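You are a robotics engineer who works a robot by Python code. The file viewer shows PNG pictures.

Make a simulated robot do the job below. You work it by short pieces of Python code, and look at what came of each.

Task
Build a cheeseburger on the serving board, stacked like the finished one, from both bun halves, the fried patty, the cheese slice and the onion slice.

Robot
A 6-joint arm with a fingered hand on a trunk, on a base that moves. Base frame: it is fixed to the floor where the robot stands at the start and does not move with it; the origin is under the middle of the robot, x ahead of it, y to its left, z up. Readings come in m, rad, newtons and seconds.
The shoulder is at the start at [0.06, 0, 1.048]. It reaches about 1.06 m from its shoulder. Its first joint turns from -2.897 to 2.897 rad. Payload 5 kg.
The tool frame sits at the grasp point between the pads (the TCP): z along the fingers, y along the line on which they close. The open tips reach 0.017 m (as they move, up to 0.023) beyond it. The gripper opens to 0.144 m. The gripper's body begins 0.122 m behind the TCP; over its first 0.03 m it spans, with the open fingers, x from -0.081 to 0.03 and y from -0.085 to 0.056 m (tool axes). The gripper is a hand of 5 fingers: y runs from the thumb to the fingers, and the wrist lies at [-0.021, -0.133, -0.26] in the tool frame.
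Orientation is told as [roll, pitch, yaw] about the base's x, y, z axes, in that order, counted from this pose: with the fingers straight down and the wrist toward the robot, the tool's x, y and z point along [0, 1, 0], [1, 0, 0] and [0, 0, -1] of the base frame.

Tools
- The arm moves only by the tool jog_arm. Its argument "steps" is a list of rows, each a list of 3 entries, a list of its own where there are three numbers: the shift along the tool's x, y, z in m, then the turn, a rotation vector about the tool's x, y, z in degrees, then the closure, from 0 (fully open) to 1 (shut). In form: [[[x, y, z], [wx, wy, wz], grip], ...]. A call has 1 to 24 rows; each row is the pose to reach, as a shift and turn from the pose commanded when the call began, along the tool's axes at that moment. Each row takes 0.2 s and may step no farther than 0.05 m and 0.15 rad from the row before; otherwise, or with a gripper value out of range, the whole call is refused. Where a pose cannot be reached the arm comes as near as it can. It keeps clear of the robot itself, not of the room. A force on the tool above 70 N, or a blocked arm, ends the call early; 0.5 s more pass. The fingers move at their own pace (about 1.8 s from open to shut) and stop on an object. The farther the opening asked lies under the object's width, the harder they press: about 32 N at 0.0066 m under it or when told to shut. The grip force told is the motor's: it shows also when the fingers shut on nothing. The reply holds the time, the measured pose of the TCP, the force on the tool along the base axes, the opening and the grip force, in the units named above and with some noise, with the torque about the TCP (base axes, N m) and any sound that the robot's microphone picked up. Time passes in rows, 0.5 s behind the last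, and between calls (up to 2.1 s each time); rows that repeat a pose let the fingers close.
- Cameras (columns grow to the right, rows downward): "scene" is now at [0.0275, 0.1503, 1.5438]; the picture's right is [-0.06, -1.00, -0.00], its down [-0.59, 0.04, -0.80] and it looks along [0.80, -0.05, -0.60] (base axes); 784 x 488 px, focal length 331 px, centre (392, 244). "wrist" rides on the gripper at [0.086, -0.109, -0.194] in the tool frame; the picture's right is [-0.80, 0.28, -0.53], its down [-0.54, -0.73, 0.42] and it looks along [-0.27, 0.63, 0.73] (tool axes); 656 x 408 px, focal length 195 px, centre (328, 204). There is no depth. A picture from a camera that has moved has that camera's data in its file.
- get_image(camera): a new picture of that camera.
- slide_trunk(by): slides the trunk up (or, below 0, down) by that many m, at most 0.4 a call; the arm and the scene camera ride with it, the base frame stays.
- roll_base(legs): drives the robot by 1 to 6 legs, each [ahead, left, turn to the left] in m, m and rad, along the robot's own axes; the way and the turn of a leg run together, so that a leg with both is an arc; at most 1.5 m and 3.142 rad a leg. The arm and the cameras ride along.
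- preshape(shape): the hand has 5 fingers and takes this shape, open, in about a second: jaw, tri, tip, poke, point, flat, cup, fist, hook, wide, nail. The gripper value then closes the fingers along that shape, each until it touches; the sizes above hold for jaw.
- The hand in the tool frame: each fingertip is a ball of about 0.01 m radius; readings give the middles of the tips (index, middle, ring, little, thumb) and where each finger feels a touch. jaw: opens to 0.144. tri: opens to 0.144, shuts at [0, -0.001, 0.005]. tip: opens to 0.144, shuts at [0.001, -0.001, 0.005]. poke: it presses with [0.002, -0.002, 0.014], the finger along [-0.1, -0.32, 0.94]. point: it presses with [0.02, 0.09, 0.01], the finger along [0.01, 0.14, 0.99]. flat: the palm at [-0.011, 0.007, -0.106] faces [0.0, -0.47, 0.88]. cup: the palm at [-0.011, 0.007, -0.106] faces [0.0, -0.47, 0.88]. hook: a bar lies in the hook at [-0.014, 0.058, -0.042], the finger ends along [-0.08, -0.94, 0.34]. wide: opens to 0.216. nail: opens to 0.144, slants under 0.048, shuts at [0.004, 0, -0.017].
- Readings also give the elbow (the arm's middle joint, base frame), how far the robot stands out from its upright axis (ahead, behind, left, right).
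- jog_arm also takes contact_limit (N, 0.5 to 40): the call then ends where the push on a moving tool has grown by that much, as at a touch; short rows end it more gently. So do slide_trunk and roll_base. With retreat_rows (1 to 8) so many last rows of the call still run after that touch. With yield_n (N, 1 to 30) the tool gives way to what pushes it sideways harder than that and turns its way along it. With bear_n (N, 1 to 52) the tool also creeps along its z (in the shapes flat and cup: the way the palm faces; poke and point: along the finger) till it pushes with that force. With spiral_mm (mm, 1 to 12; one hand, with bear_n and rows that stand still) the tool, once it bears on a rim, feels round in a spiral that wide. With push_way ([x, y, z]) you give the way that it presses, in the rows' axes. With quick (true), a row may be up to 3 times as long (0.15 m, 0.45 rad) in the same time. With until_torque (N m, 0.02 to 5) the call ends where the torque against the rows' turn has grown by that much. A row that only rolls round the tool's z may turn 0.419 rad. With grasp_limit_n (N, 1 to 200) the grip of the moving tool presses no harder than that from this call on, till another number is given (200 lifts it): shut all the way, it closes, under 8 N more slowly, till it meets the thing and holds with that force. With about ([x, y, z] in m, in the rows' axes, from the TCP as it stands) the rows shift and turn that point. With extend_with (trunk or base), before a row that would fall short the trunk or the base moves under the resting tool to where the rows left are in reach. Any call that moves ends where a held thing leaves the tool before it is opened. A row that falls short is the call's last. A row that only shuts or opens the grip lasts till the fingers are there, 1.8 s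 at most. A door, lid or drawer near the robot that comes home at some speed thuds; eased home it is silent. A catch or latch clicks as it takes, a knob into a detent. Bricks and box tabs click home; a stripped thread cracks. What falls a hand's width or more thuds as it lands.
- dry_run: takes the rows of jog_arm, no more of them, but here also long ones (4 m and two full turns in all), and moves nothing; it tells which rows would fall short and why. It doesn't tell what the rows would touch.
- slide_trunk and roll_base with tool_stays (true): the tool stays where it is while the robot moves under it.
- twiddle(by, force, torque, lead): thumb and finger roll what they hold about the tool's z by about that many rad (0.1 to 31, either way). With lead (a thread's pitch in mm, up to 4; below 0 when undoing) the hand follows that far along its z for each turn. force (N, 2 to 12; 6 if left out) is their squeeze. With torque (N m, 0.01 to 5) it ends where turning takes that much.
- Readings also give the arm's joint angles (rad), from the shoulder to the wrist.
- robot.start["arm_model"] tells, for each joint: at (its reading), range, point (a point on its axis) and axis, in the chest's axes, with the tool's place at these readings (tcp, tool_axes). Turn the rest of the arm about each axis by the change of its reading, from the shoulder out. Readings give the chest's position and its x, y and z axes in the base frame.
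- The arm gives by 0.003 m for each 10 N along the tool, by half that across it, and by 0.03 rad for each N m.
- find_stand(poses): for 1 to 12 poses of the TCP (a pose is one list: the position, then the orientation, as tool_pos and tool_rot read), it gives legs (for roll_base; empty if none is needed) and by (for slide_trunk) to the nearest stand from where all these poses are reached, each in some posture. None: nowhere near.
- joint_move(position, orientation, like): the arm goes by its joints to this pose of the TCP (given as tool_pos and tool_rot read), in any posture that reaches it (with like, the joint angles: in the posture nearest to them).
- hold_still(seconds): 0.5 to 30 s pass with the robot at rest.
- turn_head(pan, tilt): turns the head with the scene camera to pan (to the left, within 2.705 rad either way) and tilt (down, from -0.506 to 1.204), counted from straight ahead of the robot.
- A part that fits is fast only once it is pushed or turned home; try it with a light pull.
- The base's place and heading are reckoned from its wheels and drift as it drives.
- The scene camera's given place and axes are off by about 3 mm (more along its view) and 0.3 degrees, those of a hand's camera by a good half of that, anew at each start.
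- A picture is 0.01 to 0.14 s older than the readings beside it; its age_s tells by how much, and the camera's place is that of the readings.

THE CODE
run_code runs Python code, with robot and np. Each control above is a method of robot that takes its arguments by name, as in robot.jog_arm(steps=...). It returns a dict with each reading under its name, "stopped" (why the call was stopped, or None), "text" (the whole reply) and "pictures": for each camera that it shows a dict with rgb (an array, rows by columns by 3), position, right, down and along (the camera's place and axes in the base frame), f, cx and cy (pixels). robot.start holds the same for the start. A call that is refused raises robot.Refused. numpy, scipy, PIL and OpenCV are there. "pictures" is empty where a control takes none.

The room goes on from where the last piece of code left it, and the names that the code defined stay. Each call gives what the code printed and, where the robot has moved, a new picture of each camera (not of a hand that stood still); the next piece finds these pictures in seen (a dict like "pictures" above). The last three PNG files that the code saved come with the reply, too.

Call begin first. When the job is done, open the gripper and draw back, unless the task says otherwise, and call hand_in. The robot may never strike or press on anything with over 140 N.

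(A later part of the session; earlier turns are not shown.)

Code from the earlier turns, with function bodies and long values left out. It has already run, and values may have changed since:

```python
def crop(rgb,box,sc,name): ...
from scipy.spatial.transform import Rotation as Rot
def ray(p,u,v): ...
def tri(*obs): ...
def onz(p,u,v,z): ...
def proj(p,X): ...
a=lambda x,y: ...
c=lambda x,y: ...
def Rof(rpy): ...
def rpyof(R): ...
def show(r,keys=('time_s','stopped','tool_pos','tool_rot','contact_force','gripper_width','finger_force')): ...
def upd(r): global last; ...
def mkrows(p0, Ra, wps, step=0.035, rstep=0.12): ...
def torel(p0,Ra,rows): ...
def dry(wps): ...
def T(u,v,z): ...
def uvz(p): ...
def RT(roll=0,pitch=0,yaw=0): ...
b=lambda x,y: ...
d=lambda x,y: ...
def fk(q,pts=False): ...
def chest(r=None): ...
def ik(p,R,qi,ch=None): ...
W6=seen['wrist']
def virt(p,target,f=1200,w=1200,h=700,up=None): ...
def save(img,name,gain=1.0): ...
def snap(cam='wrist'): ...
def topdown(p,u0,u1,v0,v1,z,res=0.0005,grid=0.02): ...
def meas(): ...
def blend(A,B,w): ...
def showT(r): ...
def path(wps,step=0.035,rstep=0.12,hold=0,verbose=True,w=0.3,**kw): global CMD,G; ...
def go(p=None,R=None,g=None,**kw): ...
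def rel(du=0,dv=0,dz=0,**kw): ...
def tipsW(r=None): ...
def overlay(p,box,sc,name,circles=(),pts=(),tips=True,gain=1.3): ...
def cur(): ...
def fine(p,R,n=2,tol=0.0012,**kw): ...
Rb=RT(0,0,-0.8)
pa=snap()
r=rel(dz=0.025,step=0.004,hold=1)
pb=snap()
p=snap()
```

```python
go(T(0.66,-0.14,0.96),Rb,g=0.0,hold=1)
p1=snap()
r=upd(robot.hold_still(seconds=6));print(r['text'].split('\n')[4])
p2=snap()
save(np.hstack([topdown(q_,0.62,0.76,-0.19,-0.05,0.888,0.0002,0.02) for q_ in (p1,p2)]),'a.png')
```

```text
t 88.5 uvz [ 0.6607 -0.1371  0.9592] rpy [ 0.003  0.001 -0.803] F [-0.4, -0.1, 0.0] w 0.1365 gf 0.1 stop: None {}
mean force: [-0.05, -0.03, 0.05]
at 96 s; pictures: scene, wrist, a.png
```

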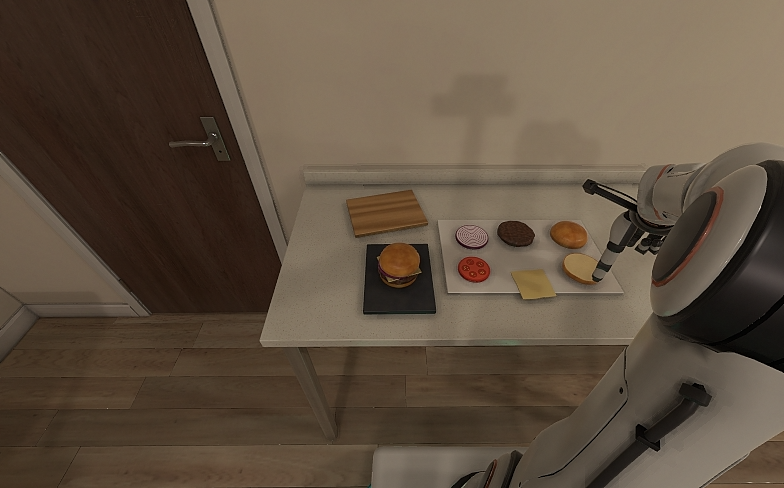

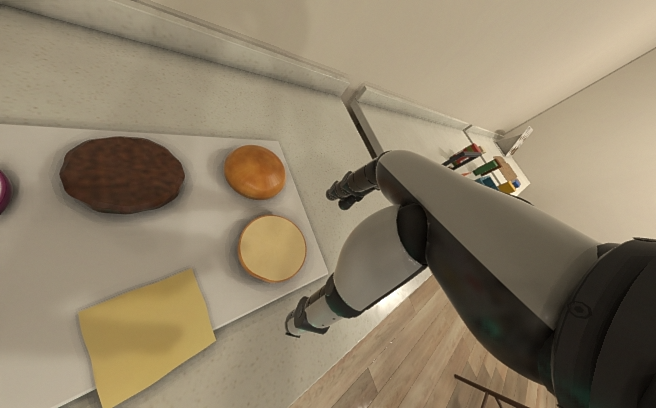

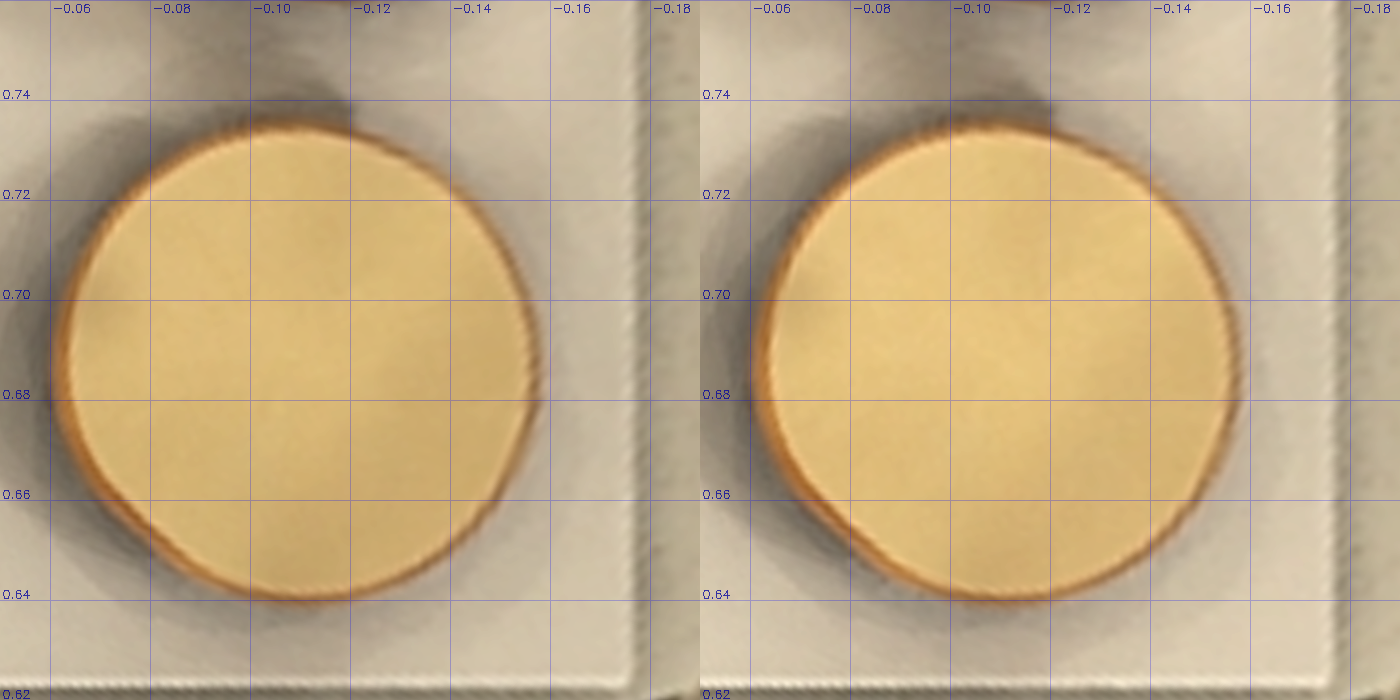

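```python
def tilt(R,ax=0,ay=0): return R@Rot.from_rotvec([ax,ay,0]).as_matrix()
Rb2=tilt(Rb,-0.035)
B=(0.6875,-0.111)
go(T(*B,0.93),Rb2,g=0.15)
go(T(*B,0.897),Rb2,step=0.008)
fine(T(*B,0.894),Rb2,step=0.004)
r=go(T(*B,0.878),Rb2,step=0.0015,contact_limit=3)
print(r['fingertips']);print(np.array([uvz(x) for x in tipsW()]))
```

```text
t 99.9 uvz [ 0.6872 -0.115   0.9321] rpy [ 0.005 -0.032 -0.8  ] F [1.0, 0.1, 0.0] w 0.1235 gf 0.0 stop: None {}
t 101.4 uvz [ 0.6879 -0.112   0.8946] rpy [-0.005 -0.038 -0.796] F [0.0, 0.3, 0.1] w 0.1235 gf 0.1 stop: None {}
t 102.9 uvz [ 0.6888 -0.1112  0.8945] rpy [-0.001 -0.037 -0.806] F [-0.2, -0.6, 0.5] w 0.1235 gf 0.0 stop: None {}
t 105.0 uvz [ 0.6865 -0.112   0.889 ] rpy [-0.003 -0.035 -0.798] F [0.2, 1.0, 0.7] w 0.1224 gf 0.1 stop: stopped in row 8: the force on the tool changed by as much as was asked; the commanded pose now lies on the row's line, as far along as the tool got {'touch': [None, None, None, None, [0.0027, -0.0779, 0.0144]]}
[[0.0123, 0.0706, 0.0069], [-0.0118, 0.0707, 0.0053], [-0.035, -0.0104, -0.0785], [-0.0521, -0.0102, -0.0879], [0.0003, -0.0719, 0.004]]
[[ 0.7447 -0.1541  0.8845]
 [ 0.7275 -0.171   0.8862]
 [ 0.6524 -0.1269  0.9672]
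 [ 0.6401 -0.1387  0.9766]
 [ 0.6366 -0.0605  0.8825]]
at 105 s; pictures: scene, wrist
```

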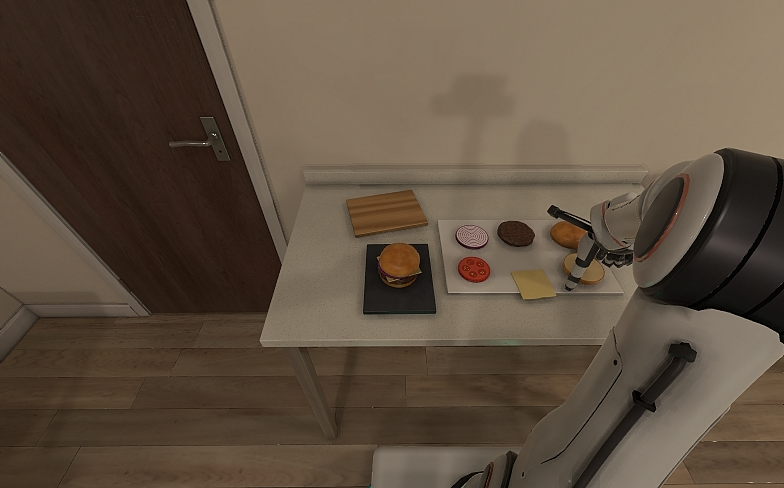

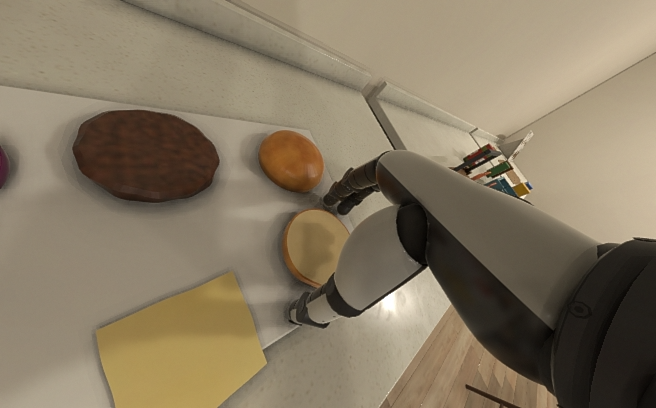

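```python
Rb2=tilt(Rb,-0.015)
go(T(*B,0.886),Rb2,step=0.001,hold=1)
r=go(g=0.40,hold=2,grasp_limit_n=5);print(r['fingertips'])
ims=[snap()]
r=go(g=0.47,hold=3);print(r['fingertips'])
ims.append(snap())
r=upd(robot.hold_still(seconds=1.5));showT(r);print(r['mean force'])
save(np.hstack([overlay(q_,(250,170,400,330),5,None,tips=False) for q_ in ims]),'a.png')
```

```text
t 106.0 uvz [ 0.6869 -0.1086  0.8865] rpy [ 0.007 -0.018 -0.797] F [0.9, -0.8, 4.0] w 0.1216 gf 0.1 stop: None {'touch': [None, [-0.0178, 0.0727, 0.0172], None, None, [0.0047, -0.0795, 0.015]]}
t 107.5 uvz [ 0.6874 -0.108   0.8859] rpy [ 0.004  0.    -0.804] F [0.5, -0.3, 3.3] w 0.0853 gf 4.5 stop: stopped in row 3: the held thing left the tool; the commanded pose is now the measured one {'touch': [[0.0172, 0.0564, 0.0168], None, None, None, [0.0054, -0.0572, 0.0167]]}
[[0.0124, 0.0533, 0.0066], [-0.0121, 0.0518, 0.0047], [-0.0348, -0.0086, -0.0885], [-0.0512, -0.0086, -0.0967], [-0.0003, -0.0532, 0.0043]]
t 108.9 uvz [ 0.6874 -0.1081  0.8862] rpy [ 0.004  0.    -0.804] F [0.0, 0.2, 3.5] w 0.0733 gf 0.8 stop: None {'touch': [None, None, None, None, [0.0044, -0.053, 0.0168]]}
[[0.0124, 0.047, 0.0055], [-0.0121, 0.0458, 0.0047], [-0.0365, -0.0089, -0.0848], [-0.0513, -0.0111, -0.0934], [0.0001, -0.0486, 0.0038]]
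t 110.4 uvz [ 0.6874 -0.1081  0.8862] rpy [ 0.004  0.    -0.804] F [0.6, 0.4, 3.4] w 0.073 gf 0.7 stop: None {'touch': [[0.0181, 0.0502, 0.0167], None, None, None, [0.0047, -0.0528, 0.0174]]}
[0.28, 0.06, 3.37]
at 110 s; pictures: scene, wrist, a.png
```

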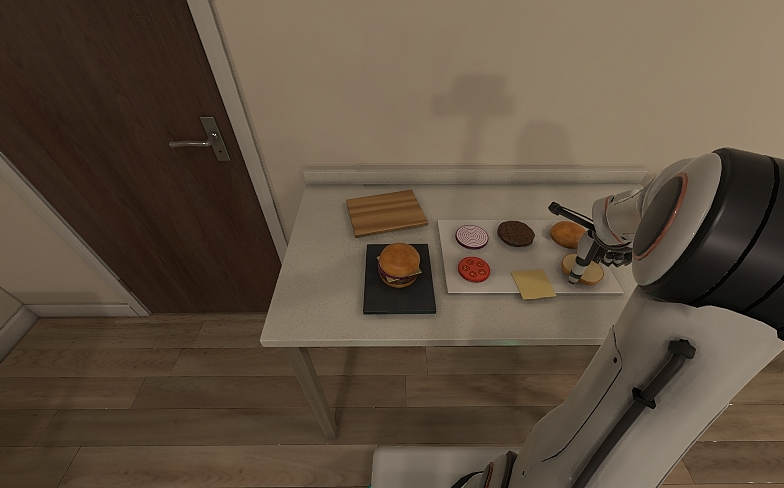

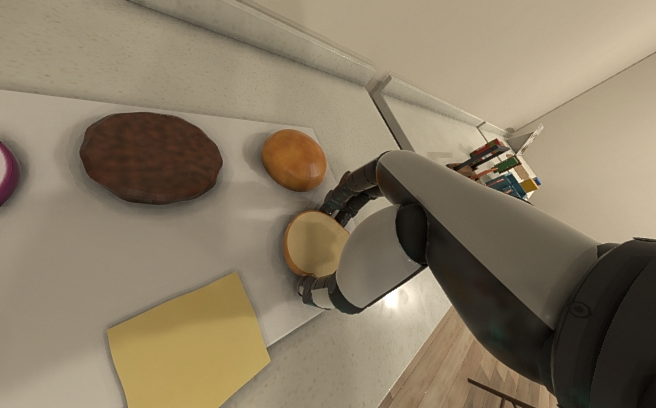

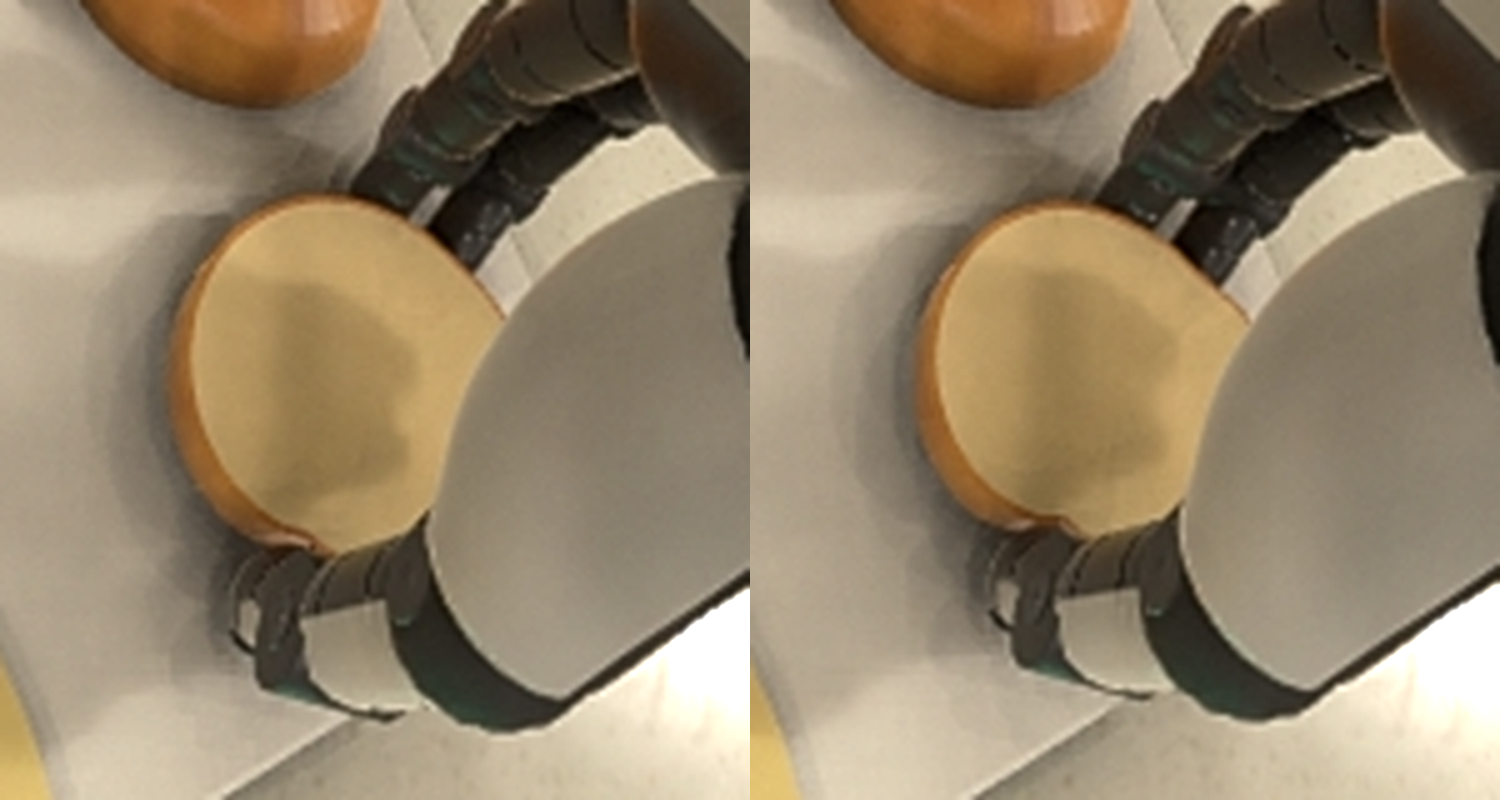

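```python
ims=[]
for i in range(3):
    r=rel(dz=0.0045,step=0.0015);print(r['fingertips'][0],r['fingertips'][4])
    ims.append(snap())
r=upd(robot.hold_still(seconds=2));showT(r);print(r['mean force']);ims.append(snap())
o=[overlay(q_,(260,180,380,320),5,None,tips=False) for q_ in ims]
save(np.vstack([np.hstack(o[:2]),np.hstack(o[2:])]),'a.png')
crop(snap('scene')['rgb'],(545,215,635,305),10,'b.png')
```

```text
t 111.3 uvz [ 0.6856 -0.108   0.8891] rpy [ 0.003 -0.005 -0.803] F [0.7, -0.6, -0.1] w 0.0731 gf 1.1 stop: None {}
[0.0124, 0.047, 0.0055] [0.0001, -0.0486, 0.0038]
t 112.2 uvz [ 0.6863 -0.1092  0.8958] rpy [ 0.003 -0.005 -0.803] F [-1.3, 1.0, 0.0] w 0.073 gf 1.0 stop: None {}
[0.0124, 0.047, 0.0055] [0.0001, -0.0486, 0.0038]
t 113.1 uvz [ 0.6866 -0.1081  0.9011] rpy [ 0.003 -0.005 -0.803] F [0.0, 0.4, -0.9] w 0.0729 gf 0.4 stop: None {}
[0.0124, 0.047, 0.0055] [0.0001, -0.0486, 0.0038]
t 115.1 uvz [ 0.6866 -0.1081  0.901 ] rpy [ 0.003 -0.005 -0.803] F [-0.6, 0.1, 0.4] w 0.0729 gf 0.5 stop: None {}
[0.01, 0.06, 0.02]
at 115 s; pictures: scene, wrist, a.png, b.png
```

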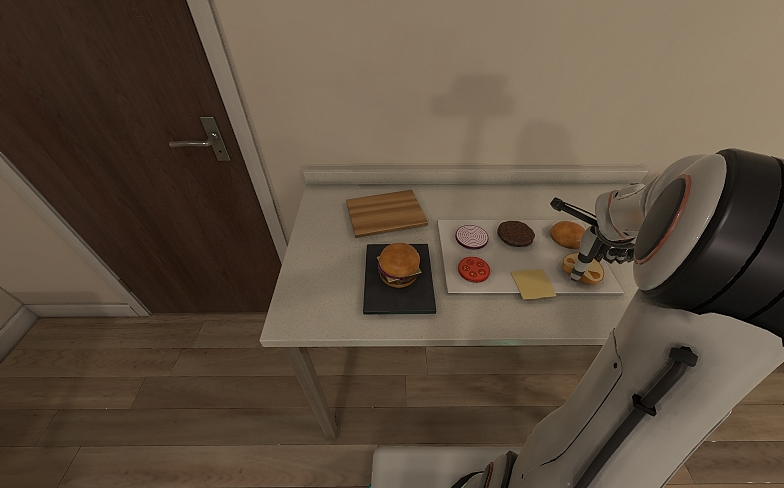

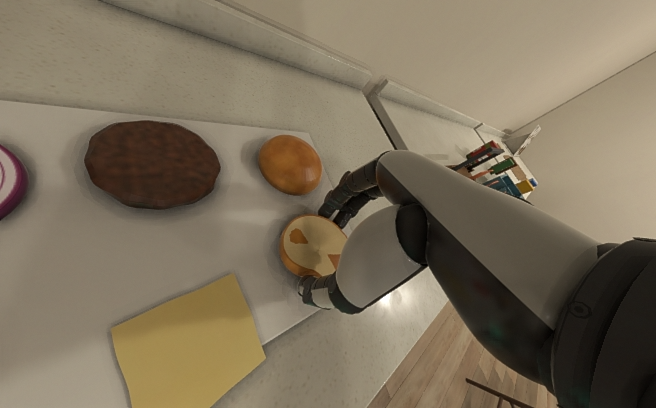

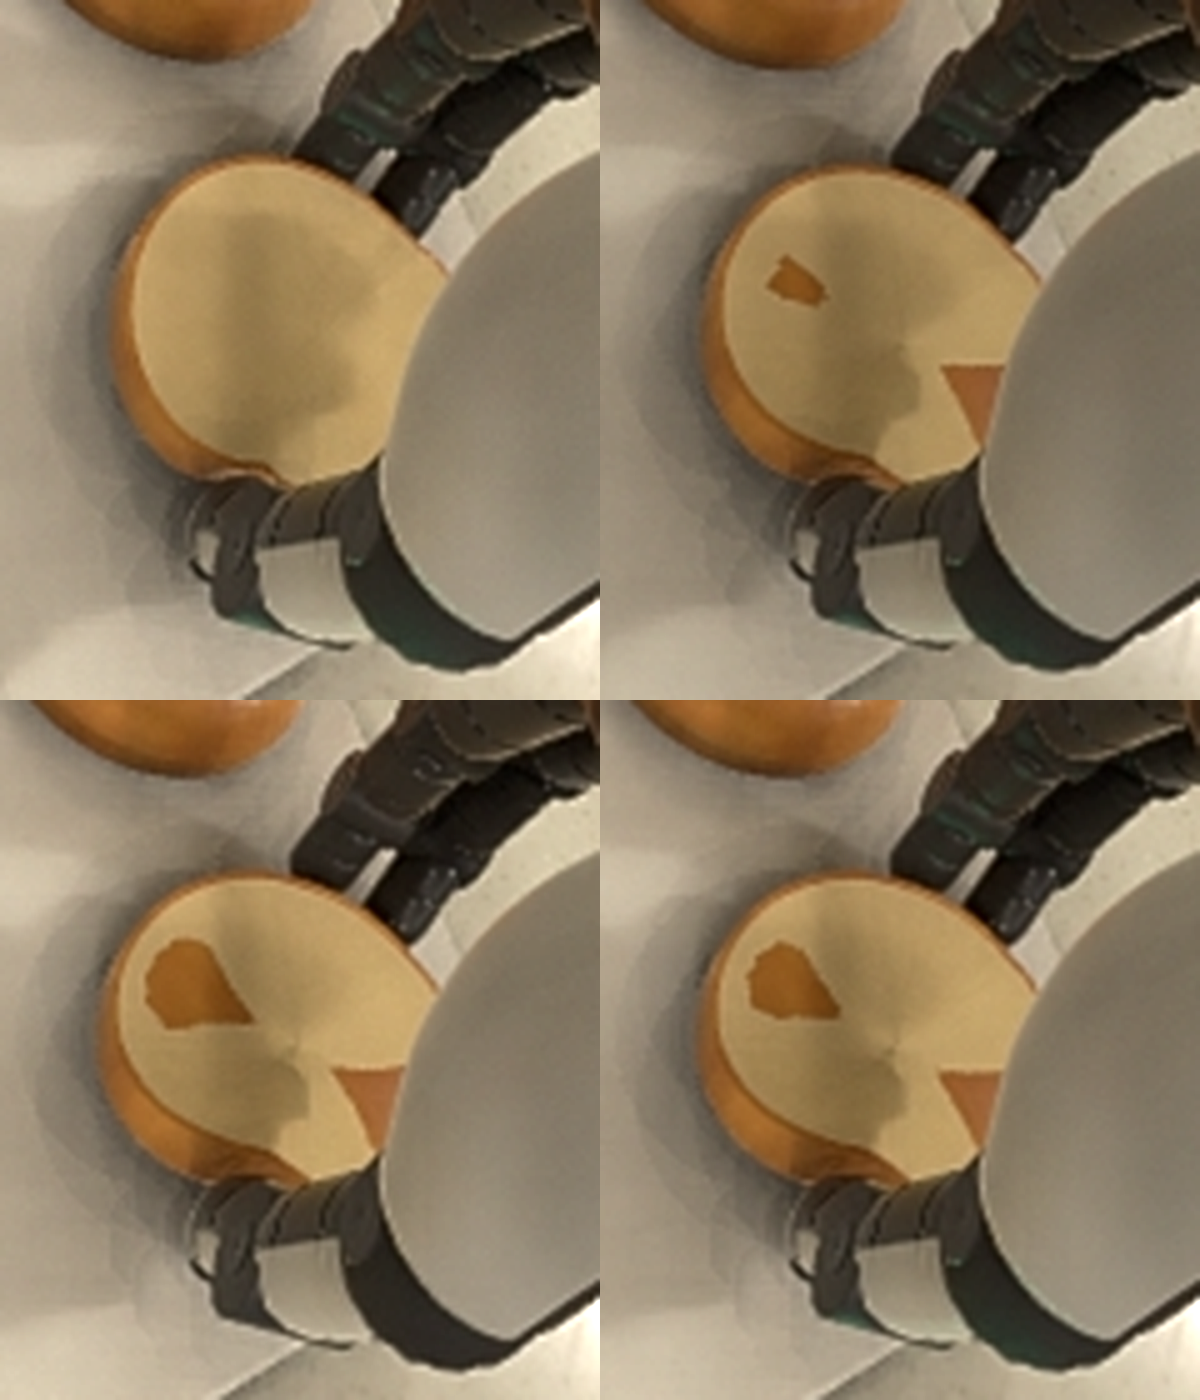

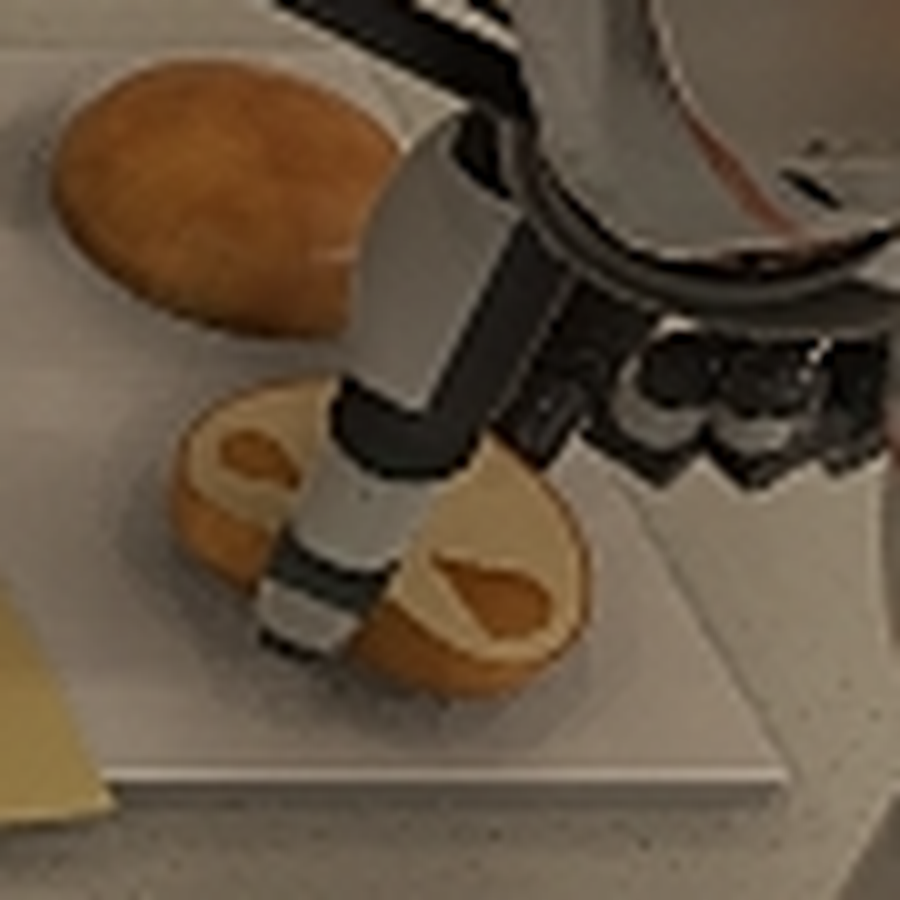

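```python
ims=[];sc=[]
for i in range(3):
    r=rel(dz=0.005,step=0.0015)
    ims.append(snap());sc.append(snap('scene'))
o=[overlay(q_,(260,180,380,320),4,None,tips=False) for q_ in ims]
o2=[overlay(q_,(555,230,615,300),8,None,tips=False) for q_ in sc]
save(np.vstack([np.hstack(o),np.hstack(o2)]),'a.png')
```

```text
t 116.2 uvz [ 0.6871 -0.1069  0.9057] rpy [ 0.004 -0.005 -0.805] F [-0.7, -0.6, 0.2] w 0.0725 gf 0.6 stop: None {}
t 117.7 uvz [ 0.6874 -0.1085  0.9079] rpy [ 0.006 -0.004 -0.804] F [0.0, -0.8, -0.2] w 0.0752 gf 0.0 stop: stopped in row 4: the held thing left the tool; the commanded pose is now the measured one {}
t 118.7 uvz [ 0.6865 -0.1083  0.9112] rpy [ 0.006 -0.004 -0.804] F [-0.3, -0.5, -0.6] w 0.0753 gf 0.1 stop: None {}
at 119 s; pictures: scene, wrist, a.png
```

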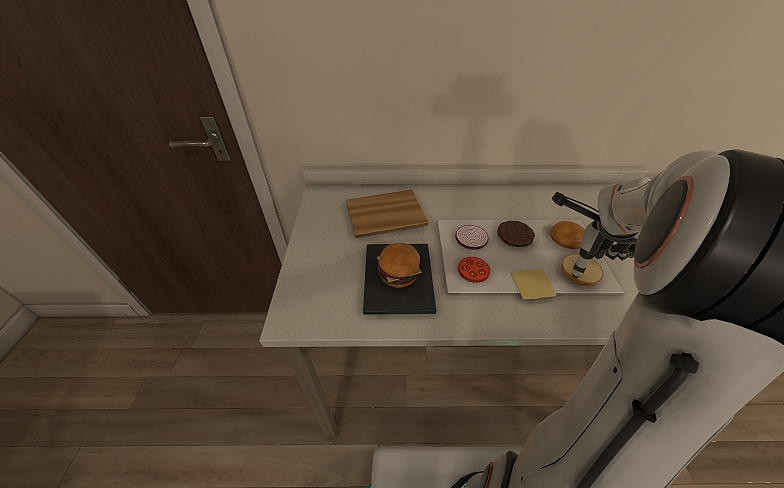

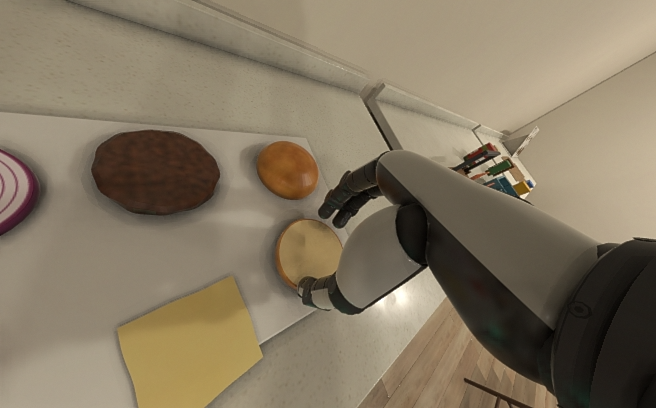

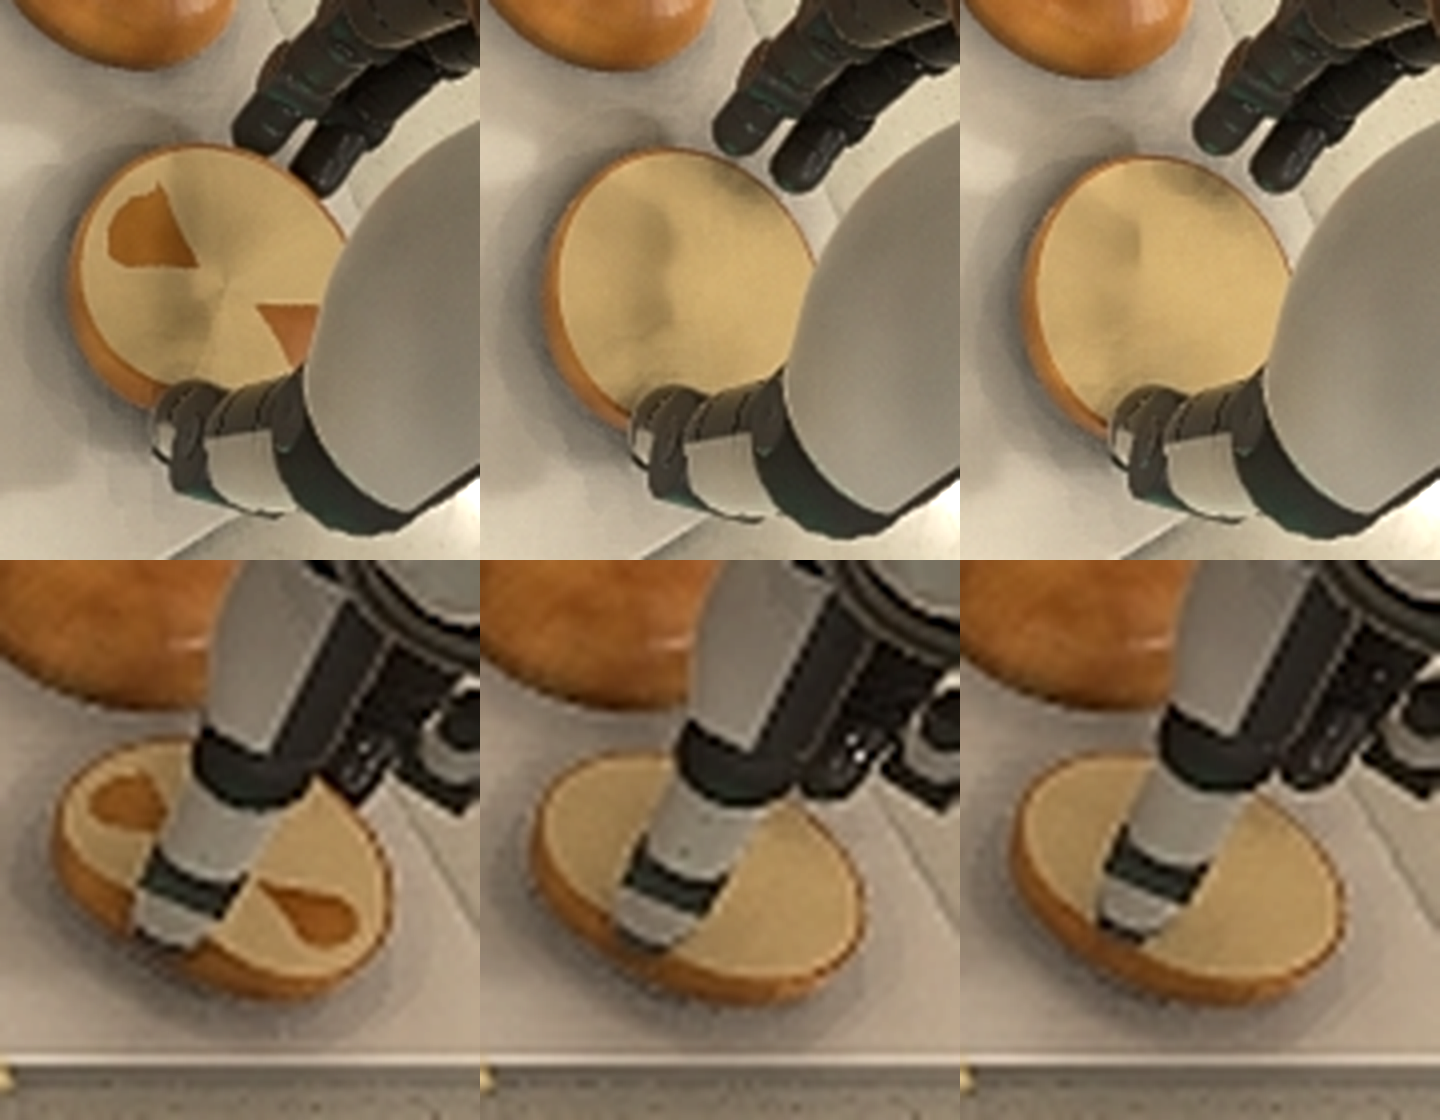

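```python
go(T(0.66,-0.14,0.96),Rb,g=0.0,hold=3)
p2=snap()
save(topdown(p2,0.62,0.76,-0.19,-0.05,0.889,0.0002,0.02),'a.png')
v1=virt(W6,T(0.69,-0.116,0.88),f=3500,w=1300,h=500);save(v1['rgb'],'b.png',1.4)
print(np.linalg.norm(T(0.69,-0.116,0.88)-W6['position']))
```

```text
t 119.8 uvz [ 0.6592 -0.14    0.9612] rpy [-0.002  0.    -0.803] F [0.2, -0.5, 0.2] w 0.1353 gf 0.1 stop: None {}
0.4012170435029779
at 121 s; pictures: scene, wrist, a.png, b.png
```

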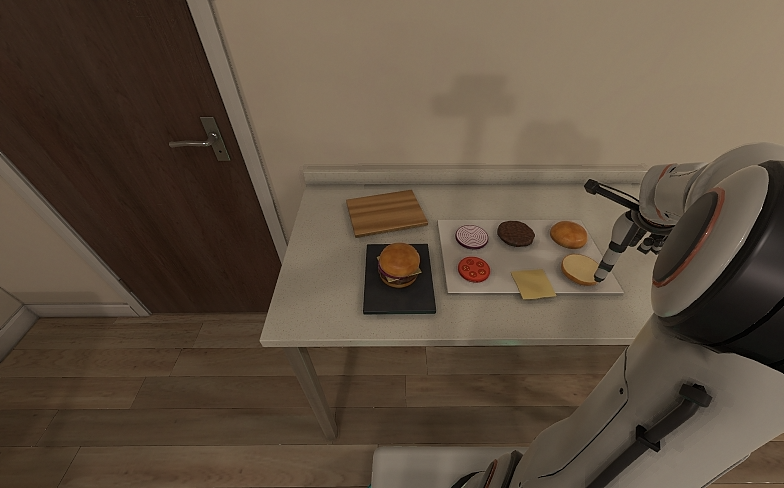

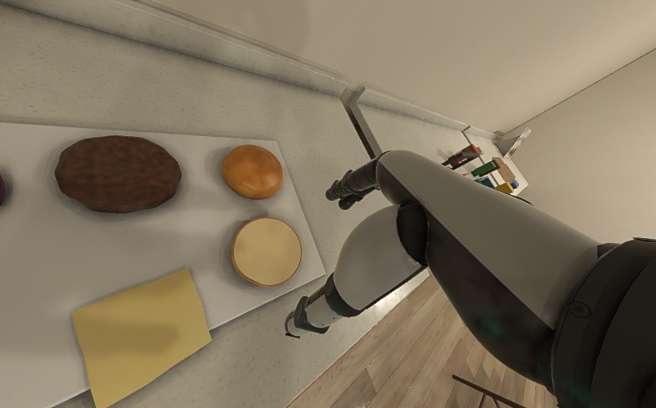

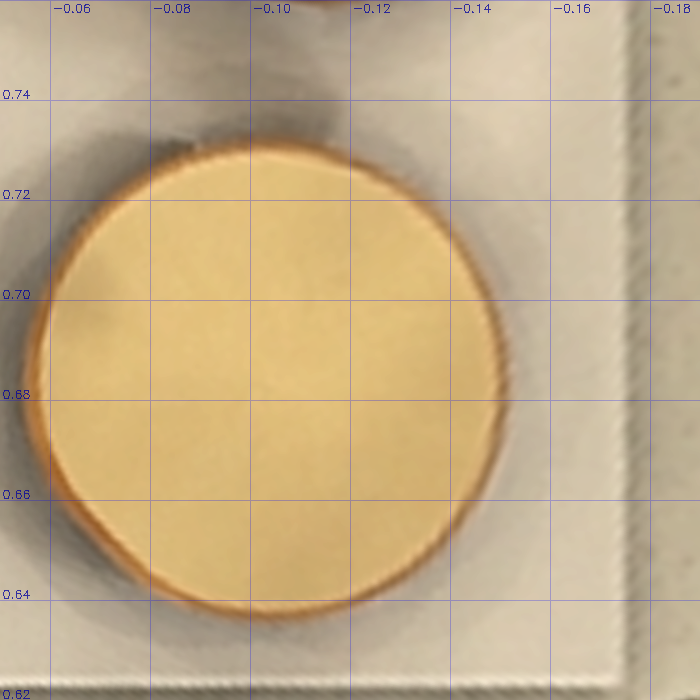

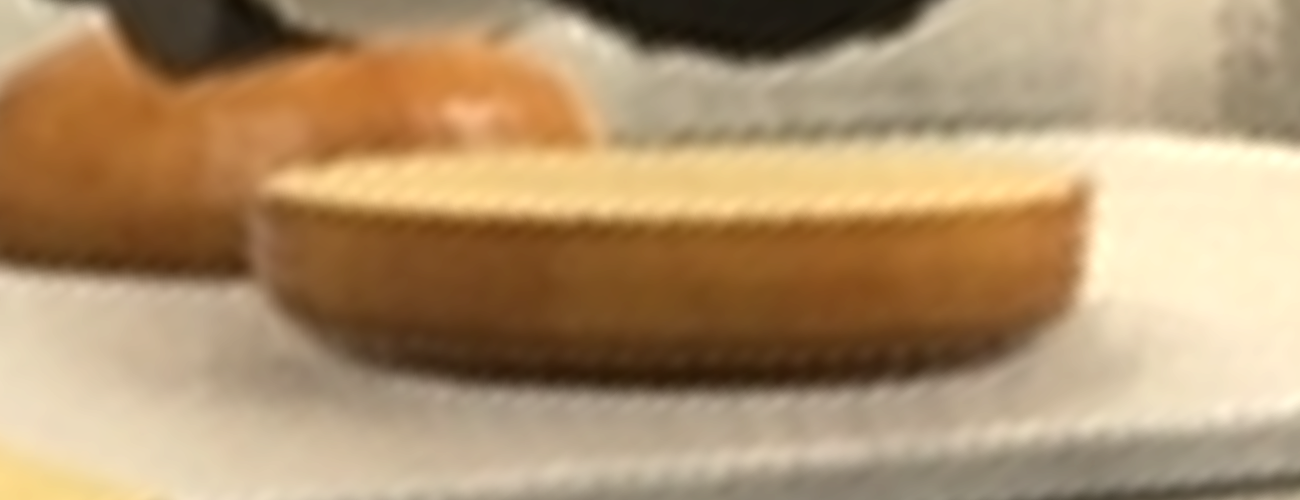

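```python
B=(0.684,-0.1045)
Rb2=tilt(Rb,-0.01)
go(T(*B,0.93),Rb2,g=0.15)
go(T(*B,0.897),Rb2,step=0.008,verbose=False)
fine(T(*B,0.893),Rb2,step=0.004)
r=go(T(*B,0.878),Rb2,step=0.0015,contact_limit=3)
ims=[];sc=[]
for g in (0.5,0.6):
    r=go(g=g,hold=3,grasp_limit_n=4);print(r['fingertips'][0],r['fingertips'][4])
    ims.append(snap());sc.append(snap('scene'))
def pair(ims,sc,wb=(260,180,380,320),sb=(550,230,610,300),name='a.png'):
    o=[overlay(q_,wb,4,None,tips=False) for q_ in ims]
    o2=[overlay(q_,sb,8,None,tips=False) for q_ in sc]
    save(np.vstack([np.hstack(o),np.hstack(o2)]),name)
pair(ims,sc)
```

```text
t 123.6 uvz [ 0.6832 -0.1053  0.9301] rpy [-0.001 -0.011 -0.795] F [0.2, -0.4, 0.4] w 0.1274 gf 0.3 stop: None {}
t 126.4 uvz [ 0.6842 -0.1039  0.893 ] rpy [ 0.    -0.008 -0.803] F [0.3, -0.1, -0.8] w 0.122 gf 0.0 stop: None {}
t 128.5 uvz [ 0.6836 -0.1038  0.8855] rpy [ 0.004 -0.014 -0.794] F [-0.2, -0.2, -0.4] w 0.1227 gf 0.0 stop: stopped in row 8: the force on the tool changed by as much as was asked; the commanded pose now lies on the row's line, as far along as the tool got {'touch': [None, None, None, None, [-0.0009, -0.0733, 0.0146]]}
t 129.8 uvz [ 0.6833 -0.1016  0.8861] rpy [ 0.006 -0.008 -0.793] F [-1.2, 0.7, 2.2] w 0.0771 gf 4.1 stop: None {'touch': [None, None, None, None, [0.0047, -0.0577, 0.0165]]}
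[0.011, 0.0468, 0.0058] [-0.0013, -0.0523, 0.0037]
t 131.1 uvz [ 0.6834 -0.1017  0.886 ] rpy [ 0.006 -0.01  -0.793] F [-0.3, 0.6, 2.4] w 0.0638 gf 3.8 stop: None {'touch': [None, None, None, None, [0.005, -0.049, 0.0167]]}
[0.0122, 0.04, 0.0052] [0.0001, -0.0435, 0.0043]
at 131 s; pictures: scene, wrist, a.png
```

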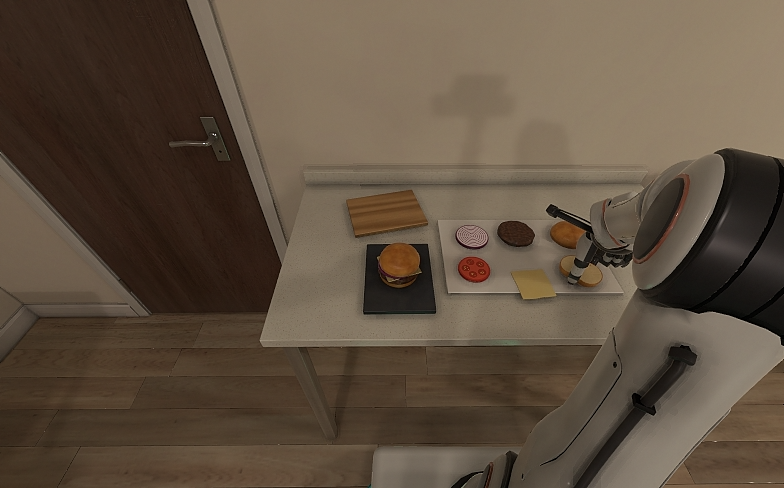

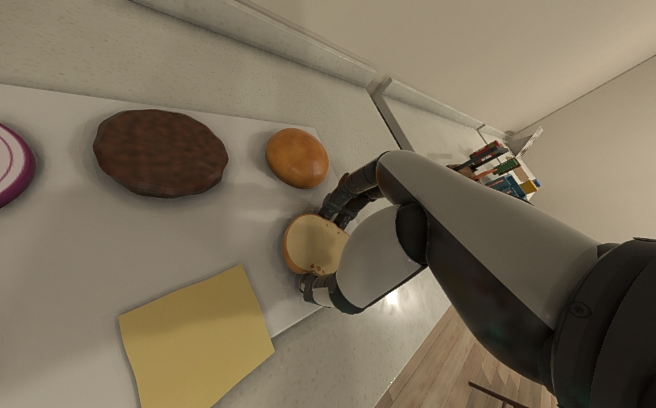

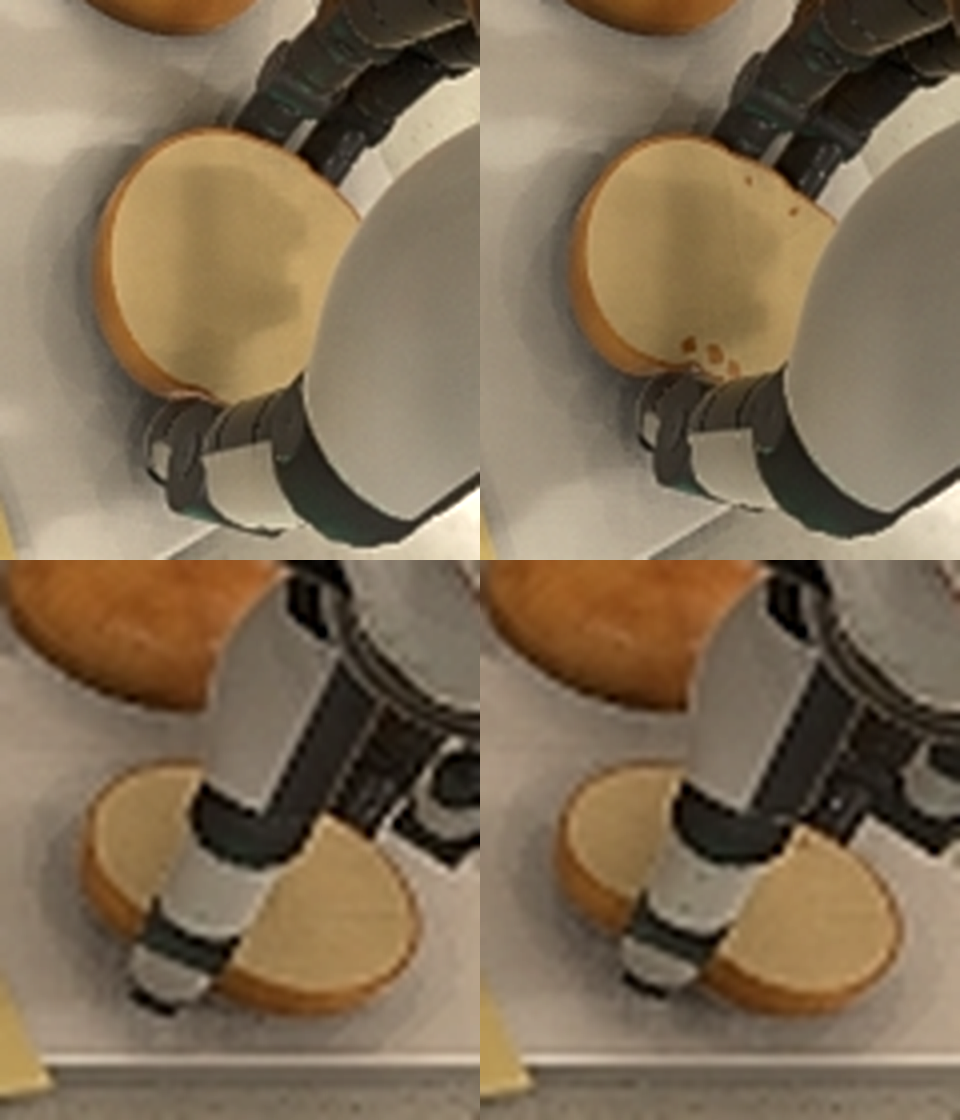

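```python
r=upd(robot.hold_still(seconds=0.8));showT(r)
ims=[];sc=[]
for i in range(3):
    r=rel(dz=0.009,step=0.004)
    ims.append(snap());sc.append(snap('scene'))
    if r['stopped']:break
pair(ims,sc)
```

```text
t 131.9 uvz [ 0.6833 -0.1016  0.8864] rpy [ 0.006 -0.01  -0.793] F [-1.1, 1.6, 3.6] w 0.0549 gf 2.0 stop: None {'touch': [None, None, None, None, [0.0054, -0.0465, 0.0166]]}
t 133.0 uvz [ 0.6836 -0.1028  0.8955] rpy [ 0.002 -0.014 -0.795] F [-0.5, 0.1, 0.6] w 0.0522 gf 0.5 stop: None {}
t 134.1 uvz [ 0.6837 -0.1032  0.9046] rpy [ 0.002 -0.016 -0.795] F [-0.5, -0.5, -0.3] w 0.051 gf 0.0 stop: None {}
t 135.6 uvz [ 0.6832 -0.1037  0.9118] rpy [ 0.002 -0.014 -0.795] F [-0.1, 0.0, 0.1] w 0.0551 gf 0.0 stop: stopped in row 3: the held thing left the tool; the commanded pose is now the measured one {}
at 136 s; pictures: scene, wrist, a.png
```

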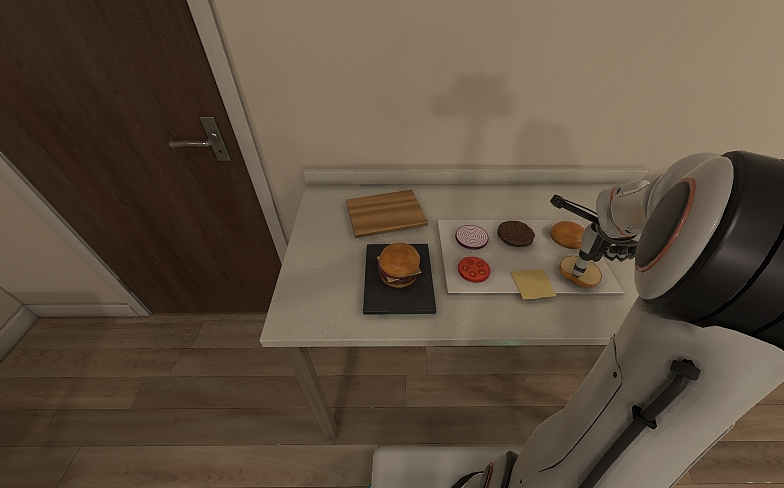

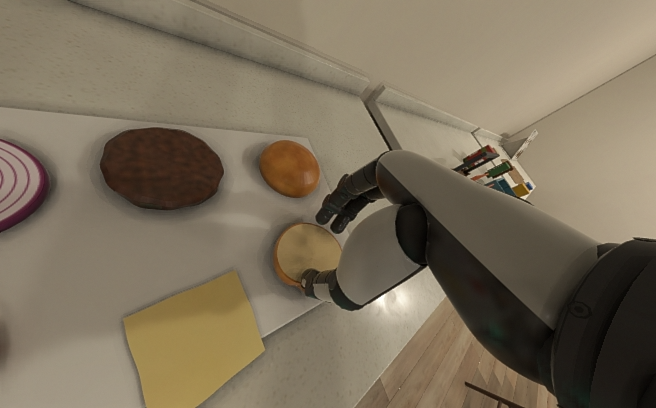

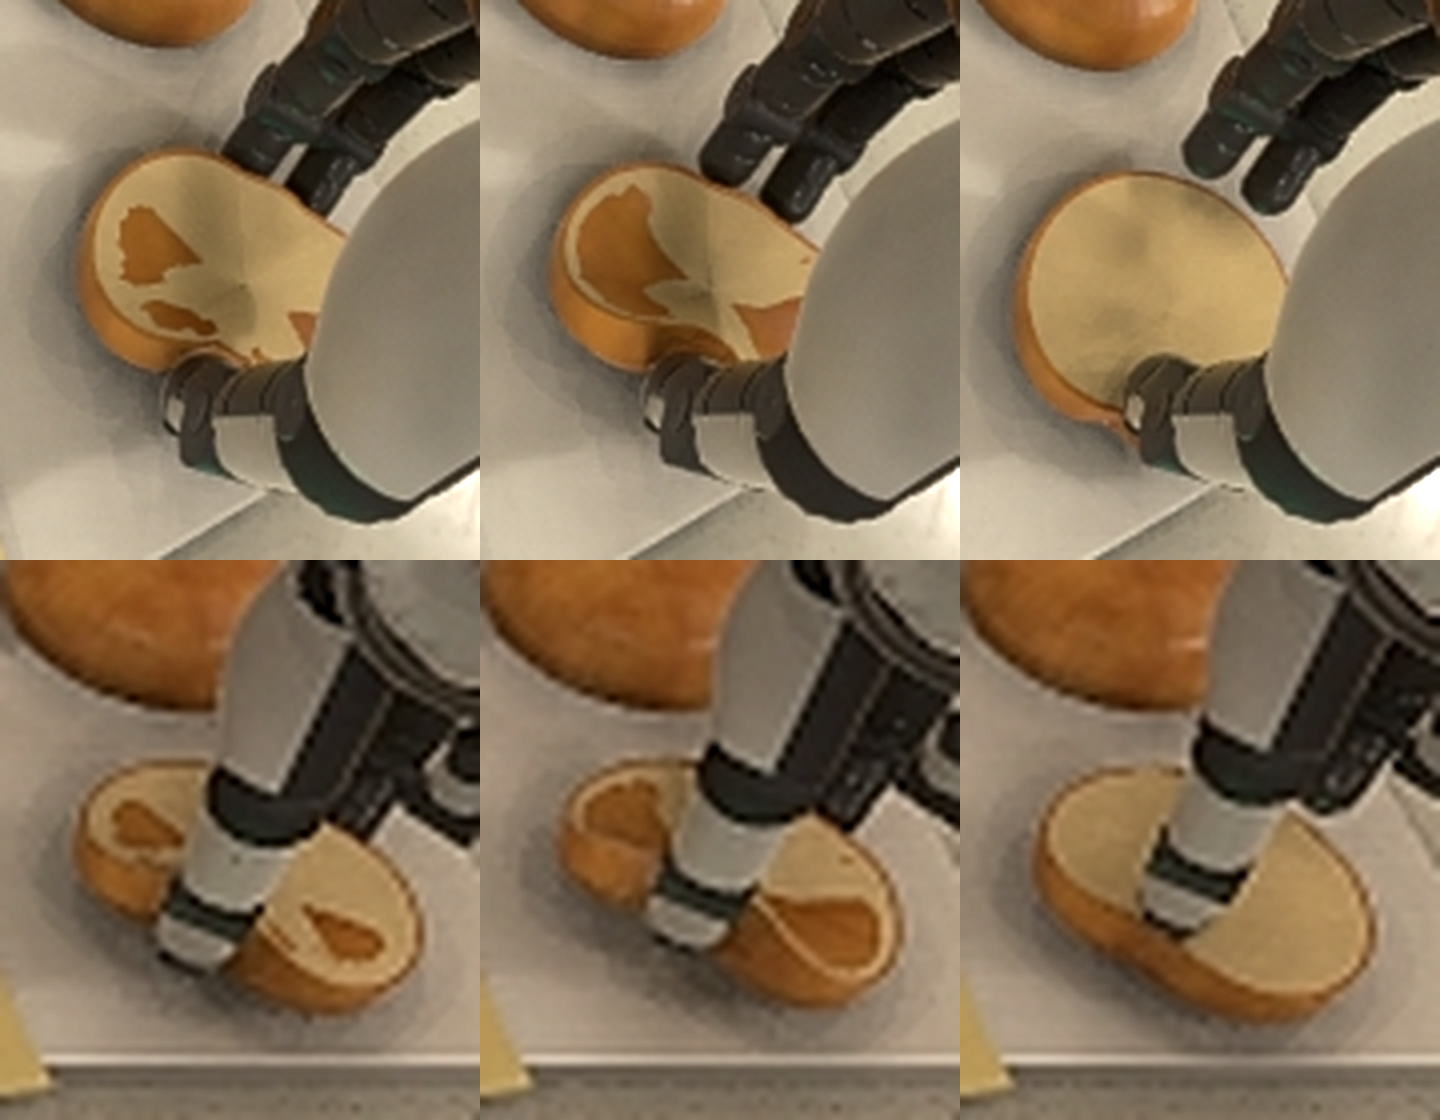

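```python
go(T(0.66,-0.14,0.96),Rb,g=0.0,hold=3)
p1=snap()
r=upd(robot.hold_still(seconds=5))
p2=snap()
save(np.hstack([topdown(q_,0.61,0.75,-0.17,-0.03,0.888,0.0002,0.02) for q_ in (p1,p2)]),'a.png')
crop(snap('scene')['rgb'],(545,230,625,305),10,'b.png')
```

```text
t 136.8 uvz [ 0.6611 -0.1408  0.9608] rpy [ 0.002 -0.002 -0.803] F [-0.6, -1.0, 0.1] w 0.1348 gf 0.0 stop: None {}
at 145 s; pictures: scene, wrist, a.png, b.png
```

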